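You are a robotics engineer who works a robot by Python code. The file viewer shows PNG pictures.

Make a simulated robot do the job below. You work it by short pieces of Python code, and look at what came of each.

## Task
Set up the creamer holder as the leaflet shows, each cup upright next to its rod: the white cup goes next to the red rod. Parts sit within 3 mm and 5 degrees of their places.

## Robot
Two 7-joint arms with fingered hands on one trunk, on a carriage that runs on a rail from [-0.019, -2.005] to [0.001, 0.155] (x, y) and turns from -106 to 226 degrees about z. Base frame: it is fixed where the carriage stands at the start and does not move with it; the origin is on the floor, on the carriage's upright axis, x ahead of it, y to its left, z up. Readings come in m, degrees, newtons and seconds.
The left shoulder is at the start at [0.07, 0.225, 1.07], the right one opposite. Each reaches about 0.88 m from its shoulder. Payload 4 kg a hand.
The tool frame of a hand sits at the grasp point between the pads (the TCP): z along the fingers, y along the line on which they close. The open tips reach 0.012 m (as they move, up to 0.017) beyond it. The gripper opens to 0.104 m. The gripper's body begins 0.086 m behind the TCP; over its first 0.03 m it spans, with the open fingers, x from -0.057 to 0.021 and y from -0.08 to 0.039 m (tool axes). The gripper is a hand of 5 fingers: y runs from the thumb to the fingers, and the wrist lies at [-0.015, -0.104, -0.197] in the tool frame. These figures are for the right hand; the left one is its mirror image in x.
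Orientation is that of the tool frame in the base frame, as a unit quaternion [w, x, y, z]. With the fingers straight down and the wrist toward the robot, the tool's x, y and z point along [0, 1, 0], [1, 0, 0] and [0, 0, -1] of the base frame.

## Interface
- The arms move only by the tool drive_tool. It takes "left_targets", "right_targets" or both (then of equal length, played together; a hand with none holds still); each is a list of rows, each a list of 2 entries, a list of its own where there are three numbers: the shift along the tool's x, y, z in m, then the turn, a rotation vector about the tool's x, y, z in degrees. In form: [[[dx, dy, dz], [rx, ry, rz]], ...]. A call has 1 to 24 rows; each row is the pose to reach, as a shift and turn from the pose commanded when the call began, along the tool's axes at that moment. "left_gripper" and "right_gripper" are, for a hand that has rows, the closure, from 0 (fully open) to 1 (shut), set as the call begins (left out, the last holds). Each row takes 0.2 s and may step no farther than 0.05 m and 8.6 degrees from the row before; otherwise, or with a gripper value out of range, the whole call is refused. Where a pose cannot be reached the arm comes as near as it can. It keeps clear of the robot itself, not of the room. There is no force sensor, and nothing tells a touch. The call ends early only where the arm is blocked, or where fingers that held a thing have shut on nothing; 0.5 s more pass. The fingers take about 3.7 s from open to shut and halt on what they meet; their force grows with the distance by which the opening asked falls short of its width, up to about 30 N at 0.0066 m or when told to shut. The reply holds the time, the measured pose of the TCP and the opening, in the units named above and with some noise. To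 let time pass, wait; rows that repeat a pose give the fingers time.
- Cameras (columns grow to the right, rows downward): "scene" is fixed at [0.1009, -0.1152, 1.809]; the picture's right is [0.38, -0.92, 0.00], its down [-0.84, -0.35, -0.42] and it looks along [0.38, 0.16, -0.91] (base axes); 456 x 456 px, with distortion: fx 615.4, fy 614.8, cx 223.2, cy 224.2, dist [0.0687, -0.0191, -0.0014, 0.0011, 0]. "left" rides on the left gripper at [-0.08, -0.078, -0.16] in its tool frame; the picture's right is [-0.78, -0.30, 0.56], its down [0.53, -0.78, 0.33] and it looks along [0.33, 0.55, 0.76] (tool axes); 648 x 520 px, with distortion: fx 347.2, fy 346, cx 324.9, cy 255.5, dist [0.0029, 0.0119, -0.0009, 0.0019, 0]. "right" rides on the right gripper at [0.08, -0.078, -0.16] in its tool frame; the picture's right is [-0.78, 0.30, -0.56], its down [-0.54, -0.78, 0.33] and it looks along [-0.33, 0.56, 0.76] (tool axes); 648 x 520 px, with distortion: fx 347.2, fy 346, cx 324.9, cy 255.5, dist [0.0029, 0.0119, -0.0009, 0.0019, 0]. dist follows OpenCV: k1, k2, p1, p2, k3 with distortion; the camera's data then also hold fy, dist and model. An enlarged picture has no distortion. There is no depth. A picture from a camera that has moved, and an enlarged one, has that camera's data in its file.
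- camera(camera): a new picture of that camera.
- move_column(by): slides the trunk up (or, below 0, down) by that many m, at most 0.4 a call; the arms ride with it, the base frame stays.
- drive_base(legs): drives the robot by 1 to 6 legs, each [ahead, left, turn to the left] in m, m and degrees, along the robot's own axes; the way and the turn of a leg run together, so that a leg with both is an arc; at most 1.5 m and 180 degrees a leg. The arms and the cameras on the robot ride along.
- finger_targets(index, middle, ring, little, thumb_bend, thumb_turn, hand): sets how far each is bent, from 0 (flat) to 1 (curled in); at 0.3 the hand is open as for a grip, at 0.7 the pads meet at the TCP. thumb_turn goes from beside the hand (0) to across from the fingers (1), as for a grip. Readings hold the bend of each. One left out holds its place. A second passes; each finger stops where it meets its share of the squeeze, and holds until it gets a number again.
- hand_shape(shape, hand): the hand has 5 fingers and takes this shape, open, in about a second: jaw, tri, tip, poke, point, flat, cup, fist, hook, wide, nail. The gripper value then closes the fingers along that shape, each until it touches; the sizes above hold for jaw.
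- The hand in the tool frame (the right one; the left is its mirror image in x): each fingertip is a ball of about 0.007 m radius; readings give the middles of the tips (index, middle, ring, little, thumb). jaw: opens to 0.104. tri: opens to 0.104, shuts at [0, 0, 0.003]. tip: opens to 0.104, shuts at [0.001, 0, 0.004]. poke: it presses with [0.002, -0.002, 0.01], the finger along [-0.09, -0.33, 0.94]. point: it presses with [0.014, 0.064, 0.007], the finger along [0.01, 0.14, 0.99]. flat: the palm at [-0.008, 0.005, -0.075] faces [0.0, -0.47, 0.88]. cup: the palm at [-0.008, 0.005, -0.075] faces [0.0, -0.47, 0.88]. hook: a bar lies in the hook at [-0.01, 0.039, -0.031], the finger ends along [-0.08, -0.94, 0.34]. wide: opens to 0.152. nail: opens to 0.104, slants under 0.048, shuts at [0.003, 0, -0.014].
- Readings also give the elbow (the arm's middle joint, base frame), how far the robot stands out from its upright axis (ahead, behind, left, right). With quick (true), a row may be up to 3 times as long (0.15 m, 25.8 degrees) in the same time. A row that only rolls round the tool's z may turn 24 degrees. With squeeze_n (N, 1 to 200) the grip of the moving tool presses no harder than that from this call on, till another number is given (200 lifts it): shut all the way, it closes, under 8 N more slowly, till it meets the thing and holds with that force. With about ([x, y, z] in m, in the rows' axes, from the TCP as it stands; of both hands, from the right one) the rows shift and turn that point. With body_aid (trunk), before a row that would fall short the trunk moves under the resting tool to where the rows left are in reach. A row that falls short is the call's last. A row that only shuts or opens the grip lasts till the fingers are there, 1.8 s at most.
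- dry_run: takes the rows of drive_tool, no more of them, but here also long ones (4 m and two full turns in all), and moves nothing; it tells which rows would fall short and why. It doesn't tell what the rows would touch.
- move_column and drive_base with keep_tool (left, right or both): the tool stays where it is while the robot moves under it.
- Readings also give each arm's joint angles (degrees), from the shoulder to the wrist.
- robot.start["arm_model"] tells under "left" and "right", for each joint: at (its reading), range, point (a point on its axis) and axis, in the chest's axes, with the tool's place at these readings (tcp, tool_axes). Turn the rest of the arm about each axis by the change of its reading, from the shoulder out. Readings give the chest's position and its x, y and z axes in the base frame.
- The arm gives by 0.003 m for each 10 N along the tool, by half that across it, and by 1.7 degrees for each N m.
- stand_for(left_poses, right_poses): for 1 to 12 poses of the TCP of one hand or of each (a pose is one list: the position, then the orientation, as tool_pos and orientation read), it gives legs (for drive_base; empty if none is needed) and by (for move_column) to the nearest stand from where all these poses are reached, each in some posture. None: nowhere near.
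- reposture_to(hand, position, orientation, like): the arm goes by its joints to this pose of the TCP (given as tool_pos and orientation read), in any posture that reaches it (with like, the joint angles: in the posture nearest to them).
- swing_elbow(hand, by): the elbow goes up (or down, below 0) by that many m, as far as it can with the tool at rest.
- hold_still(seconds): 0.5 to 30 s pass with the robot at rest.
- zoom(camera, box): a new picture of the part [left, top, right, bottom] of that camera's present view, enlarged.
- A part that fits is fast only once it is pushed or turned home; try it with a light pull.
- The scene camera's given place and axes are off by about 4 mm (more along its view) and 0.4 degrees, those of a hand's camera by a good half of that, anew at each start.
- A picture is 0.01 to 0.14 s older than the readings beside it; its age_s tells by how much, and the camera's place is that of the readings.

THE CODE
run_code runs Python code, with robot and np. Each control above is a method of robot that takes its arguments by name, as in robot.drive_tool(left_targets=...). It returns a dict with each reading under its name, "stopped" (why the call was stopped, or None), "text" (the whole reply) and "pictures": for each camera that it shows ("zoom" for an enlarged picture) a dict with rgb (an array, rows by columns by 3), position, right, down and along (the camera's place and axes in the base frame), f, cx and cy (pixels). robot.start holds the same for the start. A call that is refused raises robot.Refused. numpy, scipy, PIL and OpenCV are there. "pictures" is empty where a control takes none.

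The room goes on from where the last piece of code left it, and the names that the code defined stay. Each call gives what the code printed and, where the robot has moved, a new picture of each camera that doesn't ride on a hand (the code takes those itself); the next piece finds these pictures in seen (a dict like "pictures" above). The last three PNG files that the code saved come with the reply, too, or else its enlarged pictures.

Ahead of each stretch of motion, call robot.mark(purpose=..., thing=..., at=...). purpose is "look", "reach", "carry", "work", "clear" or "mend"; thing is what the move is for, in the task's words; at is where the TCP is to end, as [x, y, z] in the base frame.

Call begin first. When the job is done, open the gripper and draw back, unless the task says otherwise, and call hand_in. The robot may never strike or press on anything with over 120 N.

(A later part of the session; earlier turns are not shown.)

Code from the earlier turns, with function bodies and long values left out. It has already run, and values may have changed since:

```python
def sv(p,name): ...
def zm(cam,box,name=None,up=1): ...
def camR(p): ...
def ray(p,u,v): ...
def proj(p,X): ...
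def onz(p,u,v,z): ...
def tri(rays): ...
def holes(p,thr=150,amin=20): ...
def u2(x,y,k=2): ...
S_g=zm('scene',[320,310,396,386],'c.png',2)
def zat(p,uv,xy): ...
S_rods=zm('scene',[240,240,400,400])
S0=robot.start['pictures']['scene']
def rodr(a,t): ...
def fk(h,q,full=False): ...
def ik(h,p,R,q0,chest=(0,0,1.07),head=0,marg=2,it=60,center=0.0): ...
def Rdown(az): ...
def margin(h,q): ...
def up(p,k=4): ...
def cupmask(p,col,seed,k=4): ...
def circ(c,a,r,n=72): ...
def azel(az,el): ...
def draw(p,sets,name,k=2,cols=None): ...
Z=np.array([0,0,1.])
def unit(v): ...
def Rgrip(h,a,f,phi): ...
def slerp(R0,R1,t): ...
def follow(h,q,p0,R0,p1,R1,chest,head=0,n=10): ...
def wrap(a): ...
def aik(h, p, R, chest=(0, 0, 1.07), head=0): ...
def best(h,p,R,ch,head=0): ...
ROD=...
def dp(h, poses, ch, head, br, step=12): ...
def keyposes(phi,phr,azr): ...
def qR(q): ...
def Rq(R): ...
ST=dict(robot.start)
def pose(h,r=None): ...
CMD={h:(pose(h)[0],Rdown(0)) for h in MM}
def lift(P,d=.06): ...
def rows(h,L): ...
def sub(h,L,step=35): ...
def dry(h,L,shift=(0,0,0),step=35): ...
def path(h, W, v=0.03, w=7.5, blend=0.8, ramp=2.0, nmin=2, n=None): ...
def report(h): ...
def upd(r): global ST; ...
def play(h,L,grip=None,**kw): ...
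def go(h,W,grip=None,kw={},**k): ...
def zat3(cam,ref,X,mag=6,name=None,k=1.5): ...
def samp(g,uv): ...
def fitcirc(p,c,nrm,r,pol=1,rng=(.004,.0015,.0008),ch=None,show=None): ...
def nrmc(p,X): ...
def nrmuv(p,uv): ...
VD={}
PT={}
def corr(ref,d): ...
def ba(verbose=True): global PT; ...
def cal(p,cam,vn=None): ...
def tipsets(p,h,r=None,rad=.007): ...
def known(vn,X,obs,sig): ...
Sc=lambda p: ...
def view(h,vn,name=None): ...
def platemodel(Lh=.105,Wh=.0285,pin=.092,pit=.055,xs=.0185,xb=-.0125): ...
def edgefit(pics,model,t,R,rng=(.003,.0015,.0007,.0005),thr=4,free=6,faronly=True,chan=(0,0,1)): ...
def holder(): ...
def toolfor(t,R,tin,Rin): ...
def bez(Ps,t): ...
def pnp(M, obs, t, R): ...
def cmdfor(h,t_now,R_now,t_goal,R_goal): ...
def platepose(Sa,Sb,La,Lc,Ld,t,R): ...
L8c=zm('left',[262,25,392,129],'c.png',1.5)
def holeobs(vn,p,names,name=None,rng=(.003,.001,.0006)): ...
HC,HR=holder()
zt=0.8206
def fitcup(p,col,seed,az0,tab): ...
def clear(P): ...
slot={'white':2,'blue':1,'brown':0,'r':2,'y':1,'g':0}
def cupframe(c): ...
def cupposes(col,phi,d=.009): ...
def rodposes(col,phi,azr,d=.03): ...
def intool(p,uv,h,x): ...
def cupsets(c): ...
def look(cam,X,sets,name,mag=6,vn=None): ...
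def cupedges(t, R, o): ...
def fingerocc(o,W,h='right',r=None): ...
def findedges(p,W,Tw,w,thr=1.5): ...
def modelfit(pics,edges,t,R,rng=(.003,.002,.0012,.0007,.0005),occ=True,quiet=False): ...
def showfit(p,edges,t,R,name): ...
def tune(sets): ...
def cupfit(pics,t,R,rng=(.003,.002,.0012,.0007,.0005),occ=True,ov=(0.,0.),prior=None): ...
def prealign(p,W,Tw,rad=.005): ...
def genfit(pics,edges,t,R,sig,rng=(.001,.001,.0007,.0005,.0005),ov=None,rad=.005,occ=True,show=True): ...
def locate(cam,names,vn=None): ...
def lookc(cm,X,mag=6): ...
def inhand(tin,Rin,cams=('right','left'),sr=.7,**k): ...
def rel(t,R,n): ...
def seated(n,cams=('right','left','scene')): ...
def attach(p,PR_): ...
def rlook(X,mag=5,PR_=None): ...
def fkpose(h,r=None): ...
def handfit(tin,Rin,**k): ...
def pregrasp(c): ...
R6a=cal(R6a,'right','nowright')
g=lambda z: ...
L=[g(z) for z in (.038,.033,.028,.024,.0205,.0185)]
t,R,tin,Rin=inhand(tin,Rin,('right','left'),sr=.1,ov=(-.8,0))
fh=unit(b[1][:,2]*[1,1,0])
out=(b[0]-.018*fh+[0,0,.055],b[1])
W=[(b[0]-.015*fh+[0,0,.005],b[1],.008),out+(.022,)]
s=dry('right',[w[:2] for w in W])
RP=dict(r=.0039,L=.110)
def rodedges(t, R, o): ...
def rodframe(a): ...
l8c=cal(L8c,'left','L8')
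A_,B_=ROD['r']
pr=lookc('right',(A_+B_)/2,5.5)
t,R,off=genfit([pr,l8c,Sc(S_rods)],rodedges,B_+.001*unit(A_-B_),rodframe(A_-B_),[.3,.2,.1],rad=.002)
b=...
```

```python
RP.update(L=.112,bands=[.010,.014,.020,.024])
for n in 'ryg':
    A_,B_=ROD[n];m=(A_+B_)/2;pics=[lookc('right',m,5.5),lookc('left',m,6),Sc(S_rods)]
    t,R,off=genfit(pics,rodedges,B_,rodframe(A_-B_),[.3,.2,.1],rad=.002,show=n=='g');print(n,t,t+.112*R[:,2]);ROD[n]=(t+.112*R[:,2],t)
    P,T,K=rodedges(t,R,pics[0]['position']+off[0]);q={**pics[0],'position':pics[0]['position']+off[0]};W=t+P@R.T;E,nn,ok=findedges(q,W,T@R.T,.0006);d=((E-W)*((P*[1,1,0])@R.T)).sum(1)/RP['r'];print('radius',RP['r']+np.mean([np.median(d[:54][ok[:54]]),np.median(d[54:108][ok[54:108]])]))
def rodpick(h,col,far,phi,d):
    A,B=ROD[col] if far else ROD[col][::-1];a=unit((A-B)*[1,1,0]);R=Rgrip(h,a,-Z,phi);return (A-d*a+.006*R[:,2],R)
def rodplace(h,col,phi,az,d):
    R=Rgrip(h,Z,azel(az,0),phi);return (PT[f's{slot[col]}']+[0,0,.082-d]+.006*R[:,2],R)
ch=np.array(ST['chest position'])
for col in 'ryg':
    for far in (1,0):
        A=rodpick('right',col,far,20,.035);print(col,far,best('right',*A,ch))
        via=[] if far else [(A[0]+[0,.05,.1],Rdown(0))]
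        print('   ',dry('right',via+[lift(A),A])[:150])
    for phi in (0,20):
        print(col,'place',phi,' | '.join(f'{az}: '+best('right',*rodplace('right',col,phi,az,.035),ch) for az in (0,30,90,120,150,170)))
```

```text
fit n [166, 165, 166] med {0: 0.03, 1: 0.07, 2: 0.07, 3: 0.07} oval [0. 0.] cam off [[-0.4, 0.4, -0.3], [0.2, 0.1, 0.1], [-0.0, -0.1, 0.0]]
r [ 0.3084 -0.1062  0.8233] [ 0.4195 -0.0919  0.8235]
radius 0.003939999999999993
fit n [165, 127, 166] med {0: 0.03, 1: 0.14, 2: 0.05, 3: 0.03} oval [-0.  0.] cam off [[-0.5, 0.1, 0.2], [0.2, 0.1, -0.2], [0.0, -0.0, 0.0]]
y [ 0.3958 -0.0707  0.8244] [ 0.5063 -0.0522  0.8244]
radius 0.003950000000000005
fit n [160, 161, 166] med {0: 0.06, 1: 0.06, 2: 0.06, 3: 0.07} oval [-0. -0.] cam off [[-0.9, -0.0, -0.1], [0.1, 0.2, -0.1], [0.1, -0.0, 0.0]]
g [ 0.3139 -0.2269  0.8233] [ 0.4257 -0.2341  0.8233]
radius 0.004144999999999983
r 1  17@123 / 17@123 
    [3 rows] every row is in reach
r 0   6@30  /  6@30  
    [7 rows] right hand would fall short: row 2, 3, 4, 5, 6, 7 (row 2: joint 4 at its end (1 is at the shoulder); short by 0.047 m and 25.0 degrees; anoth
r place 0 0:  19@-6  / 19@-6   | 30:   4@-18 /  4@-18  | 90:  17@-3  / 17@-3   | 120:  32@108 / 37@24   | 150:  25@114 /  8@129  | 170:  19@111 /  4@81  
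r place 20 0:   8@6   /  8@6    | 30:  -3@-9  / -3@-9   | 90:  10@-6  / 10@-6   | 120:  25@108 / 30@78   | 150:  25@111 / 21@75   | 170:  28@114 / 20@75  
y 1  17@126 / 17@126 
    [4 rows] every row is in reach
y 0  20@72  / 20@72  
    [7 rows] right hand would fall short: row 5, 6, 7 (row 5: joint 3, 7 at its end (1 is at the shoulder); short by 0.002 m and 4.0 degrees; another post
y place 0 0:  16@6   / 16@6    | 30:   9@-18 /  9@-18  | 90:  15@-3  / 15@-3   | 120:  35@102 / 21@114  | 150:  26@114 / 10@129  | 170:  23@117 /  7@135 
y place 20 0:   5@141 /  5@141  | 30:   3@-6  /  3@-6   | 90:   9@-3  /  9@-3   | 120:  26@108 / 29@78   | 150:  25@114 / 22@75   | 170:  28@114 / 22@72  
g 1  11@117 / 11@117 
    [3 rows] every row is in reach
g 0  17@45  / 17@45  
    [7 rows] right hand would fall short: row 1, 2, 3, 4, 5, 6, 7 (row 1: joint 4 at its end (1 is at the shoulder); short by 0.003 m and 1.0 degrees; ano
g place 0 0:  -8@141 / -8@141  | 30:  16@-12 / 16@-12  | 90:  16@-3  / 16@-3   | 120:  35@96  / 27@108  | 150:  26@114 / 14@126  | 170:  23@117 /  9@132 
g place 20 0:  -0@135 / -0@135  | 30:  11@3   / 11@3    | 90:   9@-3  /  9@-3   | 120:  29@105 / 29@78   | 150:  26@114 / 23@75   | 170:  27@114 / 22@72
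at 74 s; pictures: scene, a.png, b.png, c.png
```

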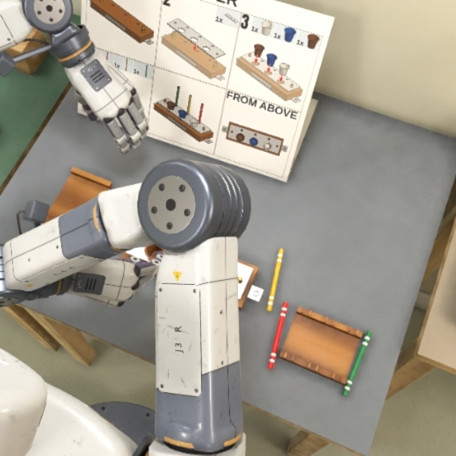

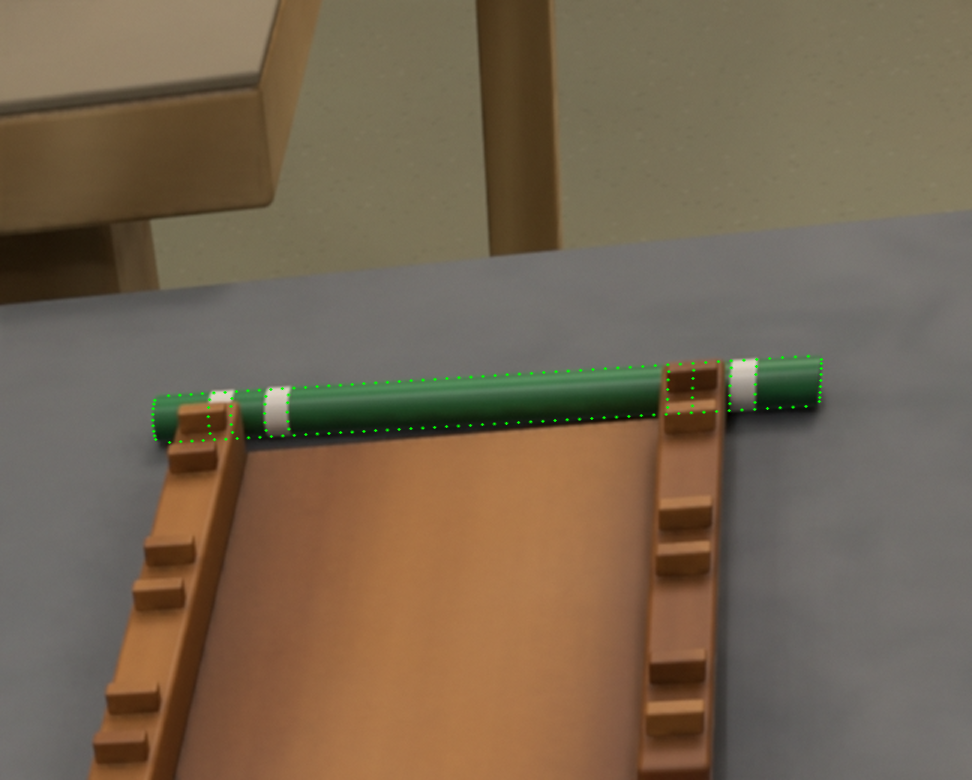

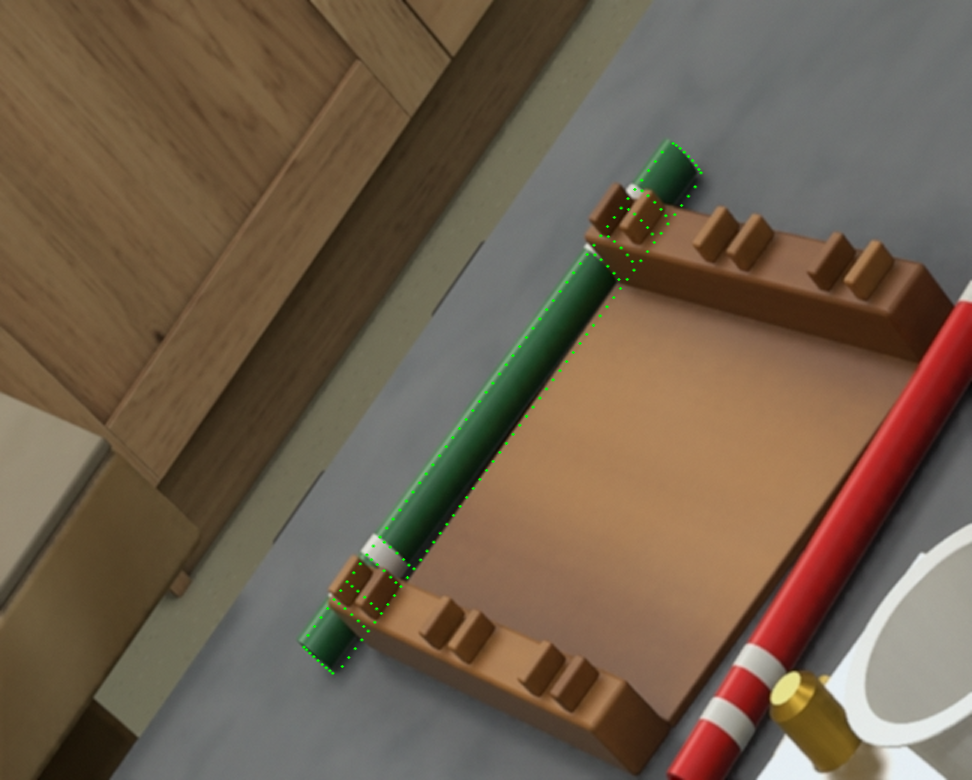

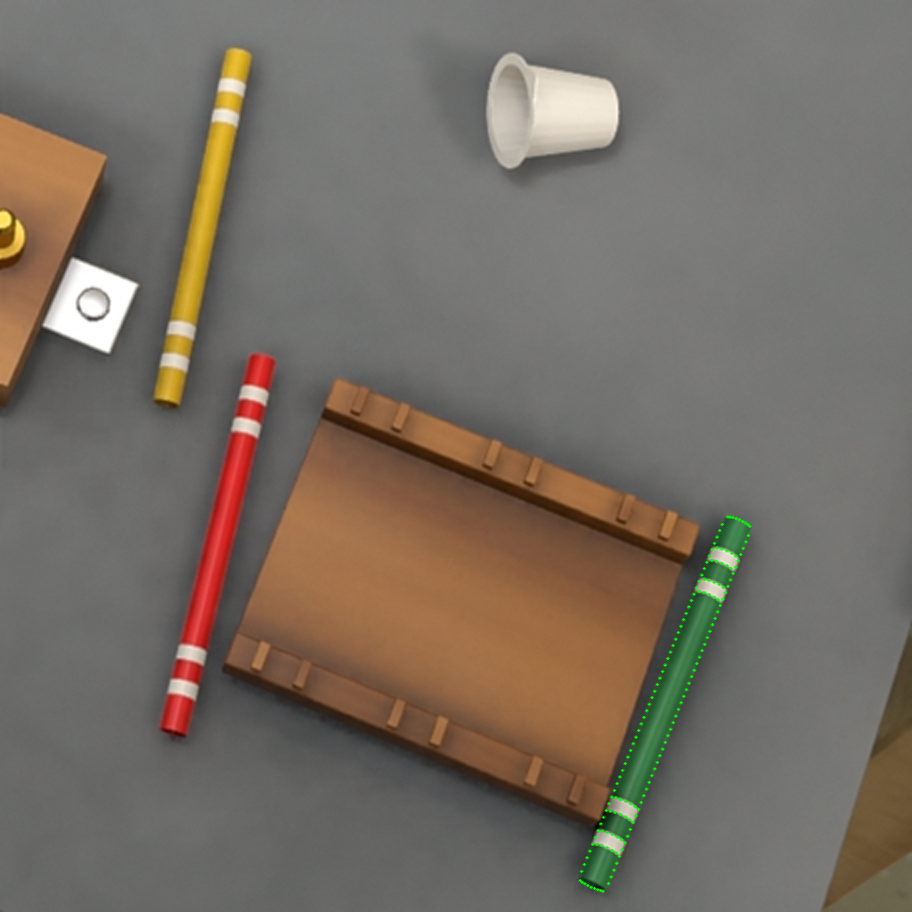

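```python
for n in 'ryg':
    o=Sc(S0)['position'];ROD[n]=tuple(o+(X-o)*(zt+.0037-o[2])/(X[2]-o[2]) for X in ROD[n]);print(n,ROD[n])
A=rodpick('right','y',1,25,.030);pre=lift(A,.04)
W=[(np.array([.44,.02,.93]),slerp(CMD['right'][1],A[1],.65)),(pre[0]+[0,.005,.025],A[1]),pre+(.018,)]
s=dry('right',[w[:2] for w in W]+[A]);print(s,clear(A));assert 'every row' in s
robot.mark(purpose='reach',thing='yellow rod',at=A[0].tolist())
upd(robot.hand_shape(shape='nail',hand='right'));report('right')
go('right',W,w=7,v=.025,grip=1-.019/.104,kw=dict(squeeze_n=10))
P,Rt=pose('right');VD['nowright']=np.zeros(6)
p=rlook(P+Rt@[0,0,.005],4,(P,Rt));draw(p,tipsets(p,'right')[::4],'a.png',1.5)
look('left',P,lambda p:tipsets(p,'right')[::4],'b.png',6,'nowleft');look('scene',P,lambda p:tipsets(p,'right')[::4],'c.png',6)
```

```text
r (array([ 0.4192, -0.0919,  0.8243]), array([ 0.3082, -0.1063,  0.8243]))
y (array([ 0.5063, -0.0521,  0.8243]), array([ 0.3958, -0.0706,  0.8243]))
g (array([ 0.4254, -0.234 ,  0.8243]), array([ 0.3137, -0.2268,  0.8243]))
[5 rows] every row is in reach {'wrist': (122, 123), 'flange': (127, 80), 'cam': (50, 86), 'palm1': (118, 38), 'palm2': (156, 56), 'thb': (127, 31), 'kn1': (173, 37), 'kn2': (156, 25), 'kn3': (139, 18)}
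right t 75.2 stopped: None | pos [0.384  0.1382 0.9234] err mm [ 0.  -1.4  0.2] deg [-0.27 -0.    0.06] gap 0.0904 
  q [117.3, -17.5, -110.1, 112.8, -80.2, 115.1, 53.9] elbow [0.3559, 0.0285, 1.2118] chest [0.0003, 0.1323, 1.0741] 
  bend [0.31, 0.93, 0.95, 0.96, 0.35, 0.98] tips [[-0.0002, 0.0574, 0.0022], [-0.0087, -0.0037, -0.047], [-0.0252, -0.007, -0.0562], [-0.0375, -0.0075, -0.0619], [0.0001, -0.0589, 0.0008]]
right t 78.8 stopped: None | pos [ 0.4749 -0.0566  0.857 ] err mm [ 0.7  0.9 -1.9] deg [-0.35  0.12  0.08] gap 0.0195 
  q [111.6, 18.8, -125.7, 93.4, -74.2, 105.8, -44.7] elbow [0.3783, -0.1844, 1.1852] chest [-0.0001, 0.1319, 1.0742] 
  bend [0.72, 0.93, 0.95, 0.96, 0.5, 1.0] tips [[0.0027, 0.0175, -0.0139], [-0.0087, -0.0047, -0.0475], [-0.0246, -0.0067, -0.0547], [-0.0364, -0.0085, -0.0622], [0.0024, -0.0171, -0.0155]]
at 79 s; pictures: scene, a.png, b.png, c.png
```

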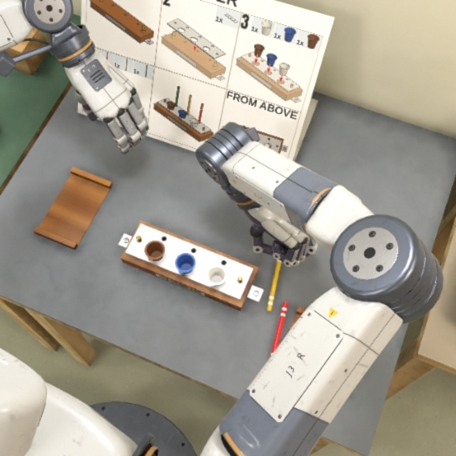

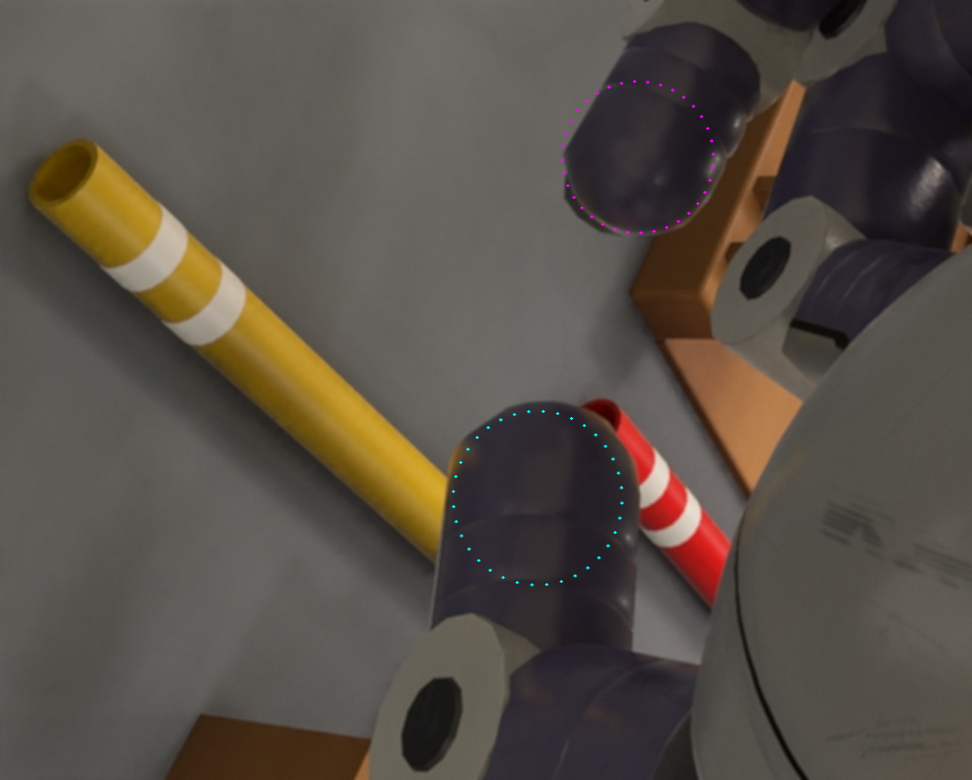

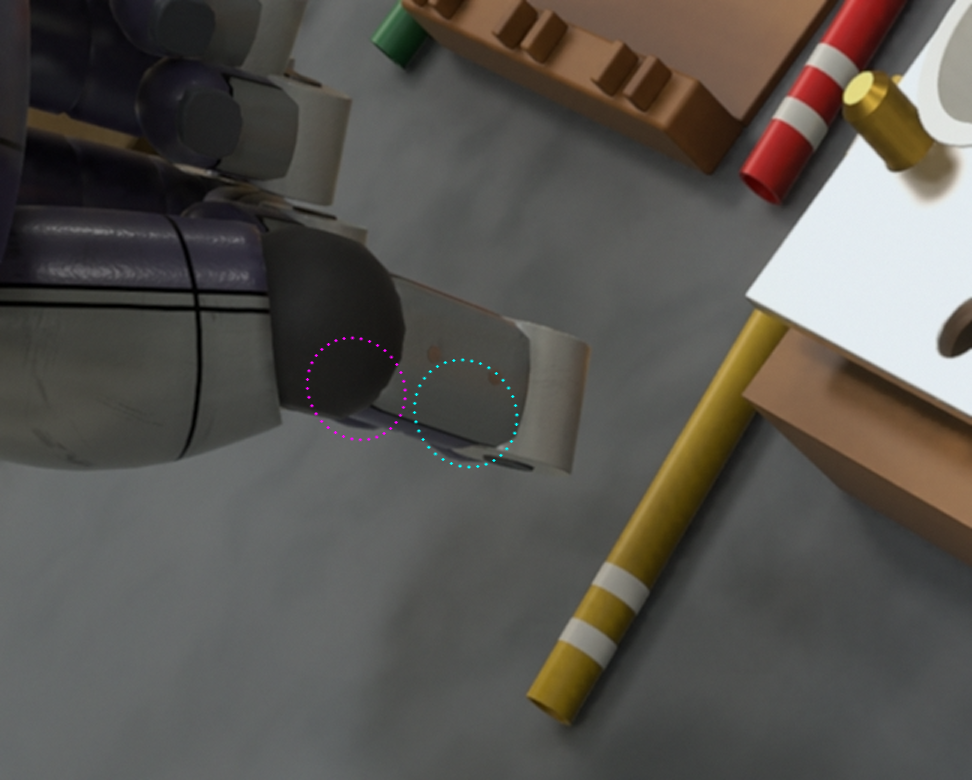

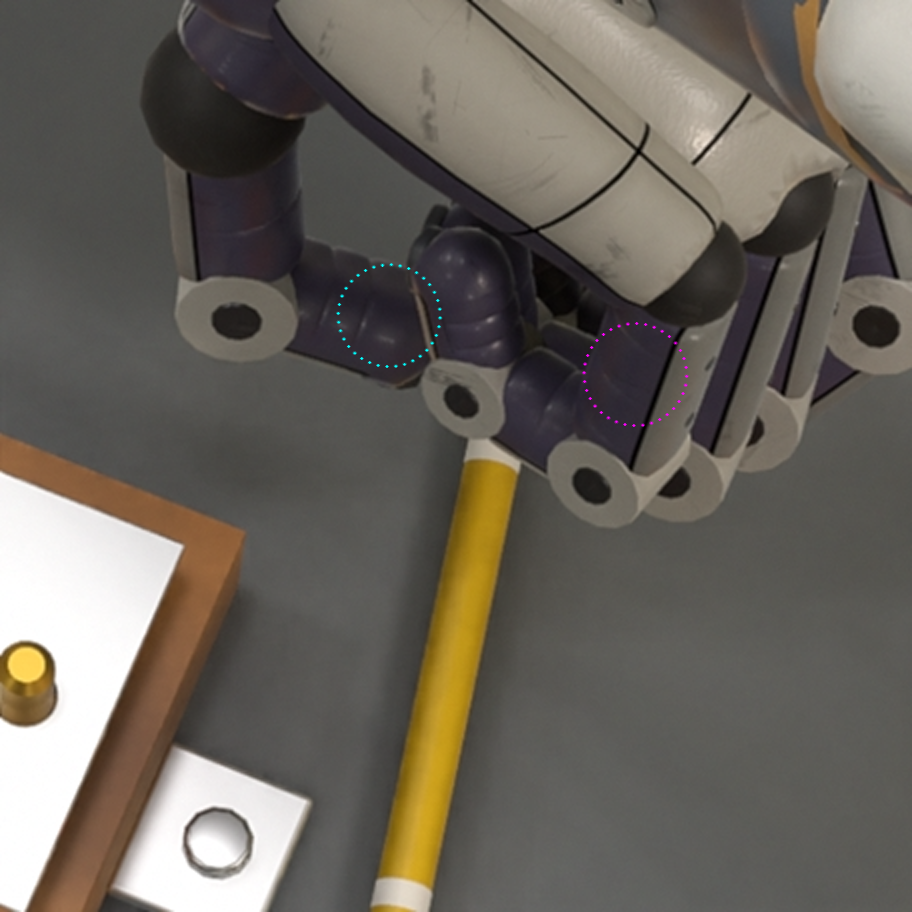

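```python
def rodpick(col,d,h_=0):
    A_,B_=ROD[col];a=unit((A_-B_)*[1,1,0]);R=Rgrip('right',a,-Z,0);p=A_-d*a-.0026*R[:,0];p[2]=zt-.0065+h_;return p,R
A=rodpick('y',.024)
W=[lift(A,.02),lift(A,.006)+(.008,)]
s=dry('right',[w[:2] for w in W]+[A]);print(s);assert 'every row' in s
robot.mark(purpose='reach',thing='yellow rod',at=A[0].tolist())
go('right',W,w=7,v=.02,blend=.5)
def rodintool(col,name='a.png'):
    A_,B_=ROD[col];Pc=CMD['right'][0];Rc=pose('right')[1];p=rlook(Pc+Rc@[0,0,-.012],3.6,(Pc,Rc))
    def ed(t,R,o):
        P,T,K=rodedges(t,R,o);x=(t+P@R.T-Pc)@Rc[:,0];k=x>-.012;return P[k],T[k],K[k]
    t,R,off=genfit([p],ed,B_,rodframe(A_-B_),[.05],rad=.004);top=t+.112*R[:,2]
    draw(p,[t+ed(t,R,p['position'])[0]@R.T]+[circ(Pc+Rc@x,Pc+Rc@x-p['position'],.007,36) for x in np.array(ST['right_fingertips'])[::4]],name,1.5,cols=[2,0,1])
    a=Rc.T@R[:,2];tt=Rc.T@(top-Pc);print('top in tool',tt*1e3,'axis',a,'at pinch',(tt+a*(.0026-tt[0])/a[0])*1e3,'implied tool err',(A_-top)*1e3);return p
p=rodintool('y')
P=pose('right')[0]
look('left',P+[0,.01,.01],lambda p:tipsets(p,'right')[::4],'b.png',6,'nowleft');ps=look('scene',P+[0,0,.01],lambda p:tipsets(p,'right')[::4],'c.png',6)
```

```text
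[3 rows] every row is in reach
right t 80.7 stopped: None | pos [ 0.481  -0.0564  0.8191] err mm [ 0.9  0.1 -1. ] deg [-0.03  0.34  0.01] gap 0.0195 
  q [113.7, 22.9, -129.0, 111.1, -90.8, 91.0, -19.1] elbow [0.3669, -0.2118, 1.1914] chest [0.0012, 0.1316, 1.0746] 
  bend [0.72, 0.93, 0.95, 0.96, 0.5, 1.0] tips [[0.0027, 0.0175, -0.0139], [-0.0087, -0.0047, -0.0475], [-0.0246, -0.0067, -0.0547], [-0.0364, -0.0085, -0.0622], [0.0024, -0.0171, -0.0155]]
fit n [67] med {0: 0.07, 2: 0.05, 3: 0.04} oval [0. 0.] cam off [[0.0, 0.0, 0.0]]
top in tool [27.1166  0.71   -5.2571] axis [1.     0.0002 0.0061] at pinch [ 2.6     0.7058 -5.4064] implied tool err [-0.6571  0.6078 -0.8946]
at 81 s; pictures: scene, a.png, b.png, c.png
```

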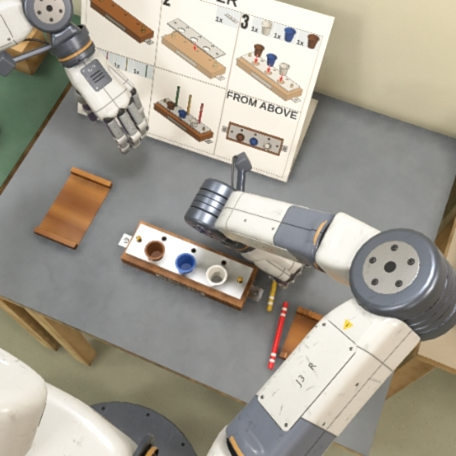

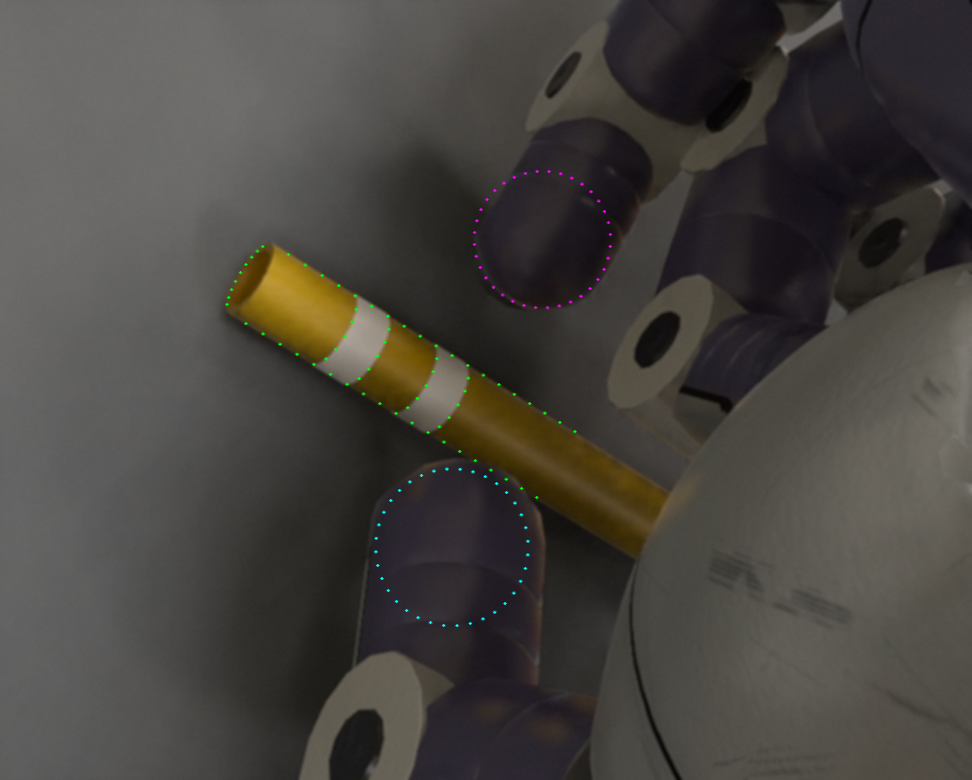

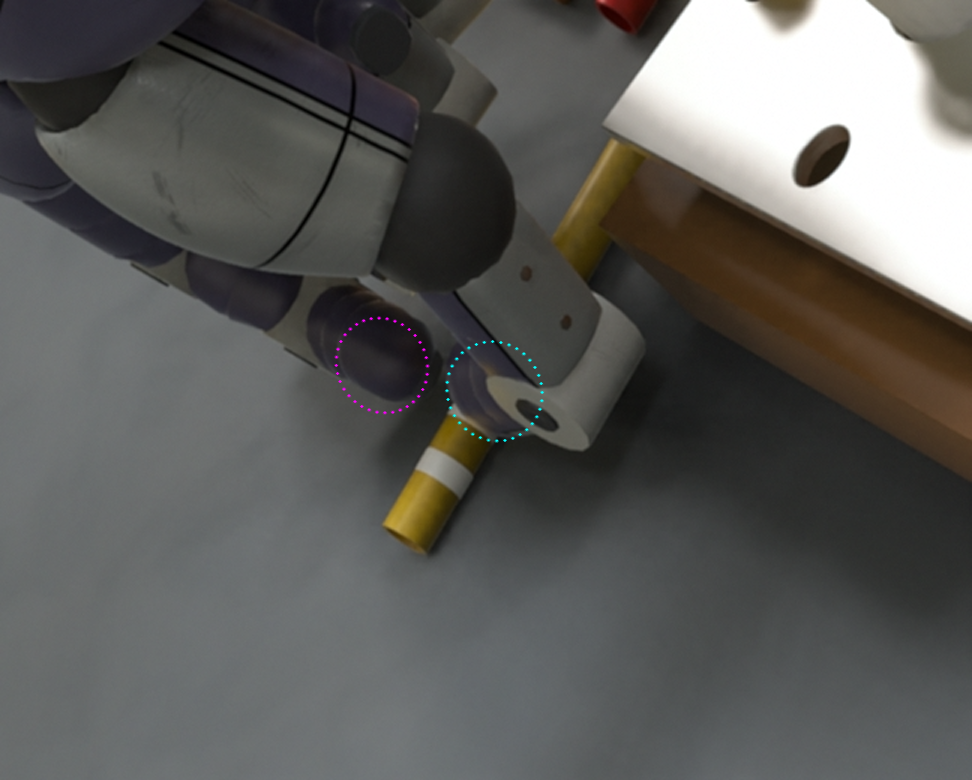

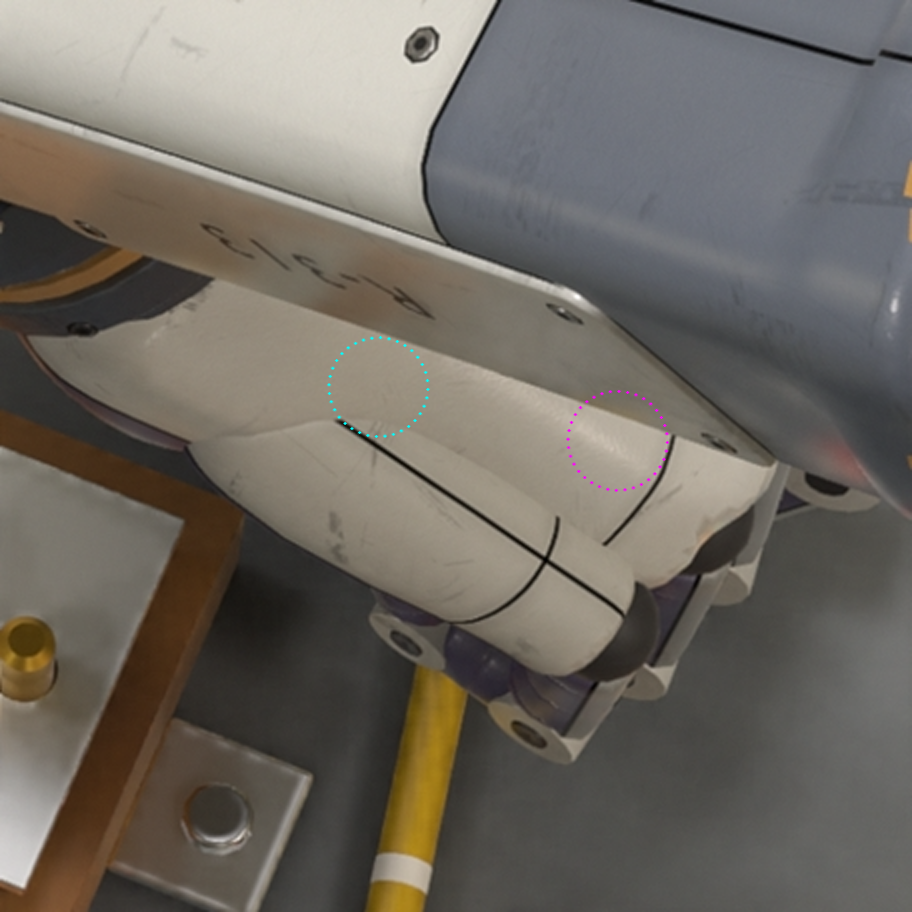

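```python
A1=(CMD['right'][0]+A[1]@[0,.0005,.0062],A[1])
play('right',[lift(A1,.003),lift(A1,.001),A1])
p=rodintool('y','b.png')
play('right',[A1],grip=1.0,squeeze_n=5)
p=rodintool('y')
look('left',P+[0,.01,.01],lambda p:tipsets(p,'right')[::4],'c.png',6,'nowleft')
```

```text
right t 81.8 stopped: None | pos [ 0.4815 -0.0574  0.8129] err mm [ 1.3 -0.4 -1. ] deg [-0.12  0.1   0.13] gap 0.0198 
  q [112.9, 22.8, -129.4, 110.8, -91.5, 90.6, -18.8] elbow [0.3699, -0.2131, 1.1873] chest [0.0011, 0.1318, 1.0746] 
  bend [0.72, 0.93, 0.95, 0.96, 0.5, 1.0] tips [[0.0027, 0.0175, -0.0139], [-0.0087, -0.0047, -0.0475], [-0.0246, -0.0067, -0.0547], [-0.0364, -0.0085, -0.0622], [0.0024, -0.0171, -0.0155]]
fit n [65] med {0: 0.07, 2: 0.03, 3: 0.04} oval [ 0. -0.] cam off [[-0.0, 0.0, -0.0]]
top in tool [ 26.4575  -0.0836 -11.9621] axis [0.9999 0.0081 0.0106] at pinch [  2.6     -0.2778 -12.2161] implied tool err [ 0.0604  0.3477 -1.5046]
right t 83.8 stopped: None | pos [ 0.4816 -0.0572  0.813 ] err mm [ 1.4 -0.2 -0.9] deg [-0.12  0.1   0.13] gap 0.0031 
  q [112.9, 22.8, -129.4, 110.8, -91.5, 90.6, -18.8] elbow [0.3679, -0.2088, 1.1904] chest [0.0009, 0.1317, 1.0746] 
  bend [0.76, 0.97, 0.99, 1.0, 0.5, 1.0] tips [[0.0038, 0.0052, -0.0139], [-0.0073, -0.0036, -0.0531], [-0.0254, -0.0068, -0.0609], [-0.0356, -0.0083, -0.0659], [0.0033, -0.0111, -0.016]]
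fit n [60] med {0: 0.08, 2: 0.03, 3: 0.07} oval [-0. -0.] cam off [[-0.0, -0.0, -0.0]]
top in tool [ 26.968   -2.054  -11.6098] axis [0.9985 0.0531 0.0136] at pinch [  2.6     -3.351  -11.9423] implied tool err [-0.1122 -1.6796 -1.1477]
at 84 s; pictures: scene, b.png, a.png, c.png
```

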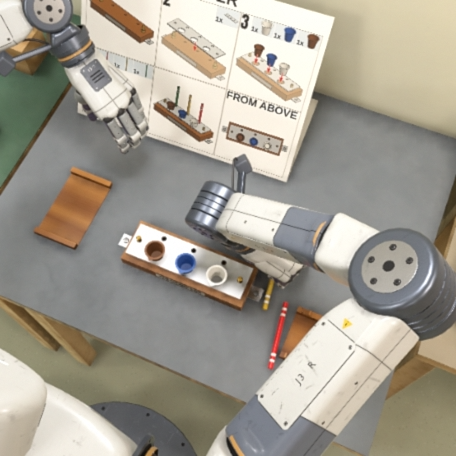

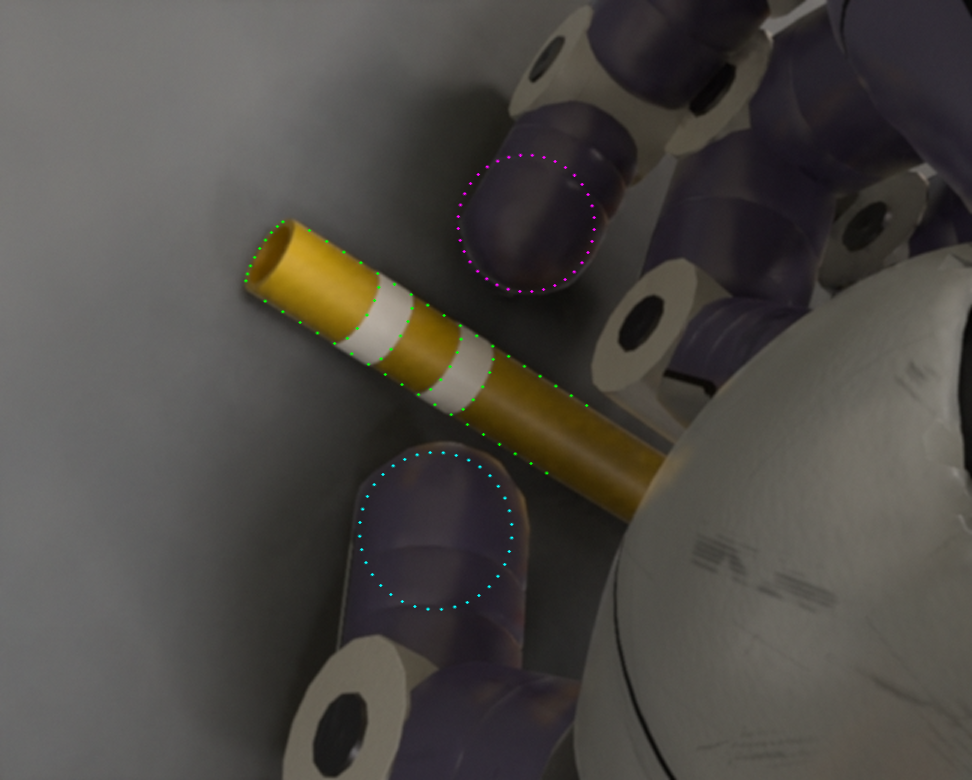

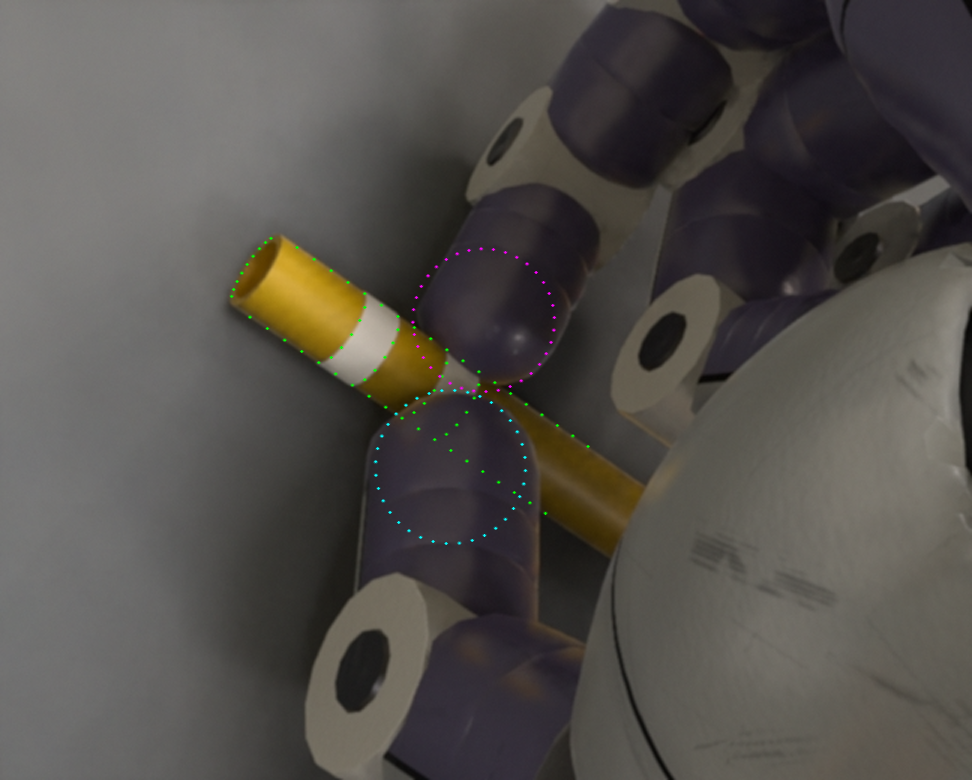

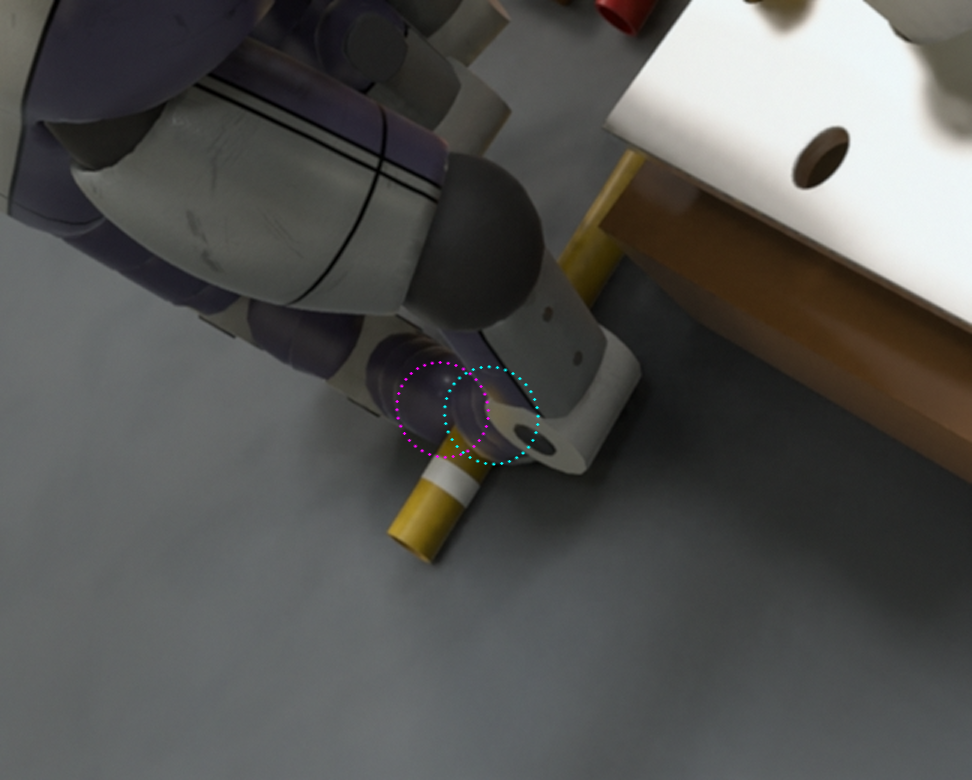

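```python
robot.mark(purpose='carry',thing='yellow rod',at=(PT['s1']+[-.011,.004,.058]).tolist())
play('right',[lift(A1,z) for z in (.004,.011,.019,.027,.035)])
def rodfit(tin,Rin,cams=('right','left','scene'),sr=1.,zs=None,rad=.006):
    Pc=CMD['right'][0];Rc=pose('right')[1];t,R=Pc+Rc@tin,Rc@Rin;pics=[]
    for cm in cams:
        if cm=='right':pics.append(rlook(t+.075*R[:,2],3.3,(Pc,Rc)) if sr>.3 else lookc(cm,t+.07*R[:,2],3.3))
        else:pics.append(lookc(cm,t+.05*R[:,2],3.5 if cm=='left' else 5.5))
    globals()['PICS']=pics
    t,R,off=genfit(pics,rodedges,t,R,[sr if cm=='right' else .1 for cm in cams],rad=rad,rng=(.003,.002,.0015,.001,.0007,.0005))
    ti,Ri=Rc.T@(t-Pc),Rc.T@R;a=Ri[:,2];print('tip in tool',ti*1e3,'axis',a,'at pinch',(ti+a*(.003-ti[0])/a[0])*1e3);return t,R,ti,Ri
a=unit([.9985,.0531,.0136]);tin=np.array([.027,-.002,-.0116])-.112*a;Rin=rodframe(a)
t,R,tin,Rin=rodfit(tin,Rin)
```

```text
right t 85.2 stopped: None | pos [ 0.4816 -0.0584  0.8482] err mm [ 1.4 -1.4 -0.7] deg [-0.12  0.1   0.13] gap 0.0027 
  q [116.8, 24.3, -127.2, 111.7, -88.5, 93.3, -21.3] elbow [0.3582, -0.2224, 1.207] chest [0.0011, 0.1317, 1.0746] 
  bend [0.76, 1.0, 1.0, 1.0, 0.5, 1.0] tips [[0.0038, 0.0052, -0.0139], [-0.0082, -0.004, -0.0571], [-0.0252, -0.0066, -0.0633], [-0.0365, -0.0062, -0.0696], [0.0033, -0.0111, -0.016]]
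fit n [124, 160, 132] med {0: 0.13, 1: 0.14, 2: 0.19, 3: 0.1} oval [0. 0.] cam off [[1.0, -3.8, -2.3], [0.0, 0.1, 0.1], [-0.1, -0.0, -0.0]]
tip in tool [-84.6372  -3.6842 -11.8039] axis [0.9987 0.0415 0.0306] at pinch [ 3.     -0.0413 -9.1148]
at 85 s; pictures: scene, a.png, b.png, c.png
```

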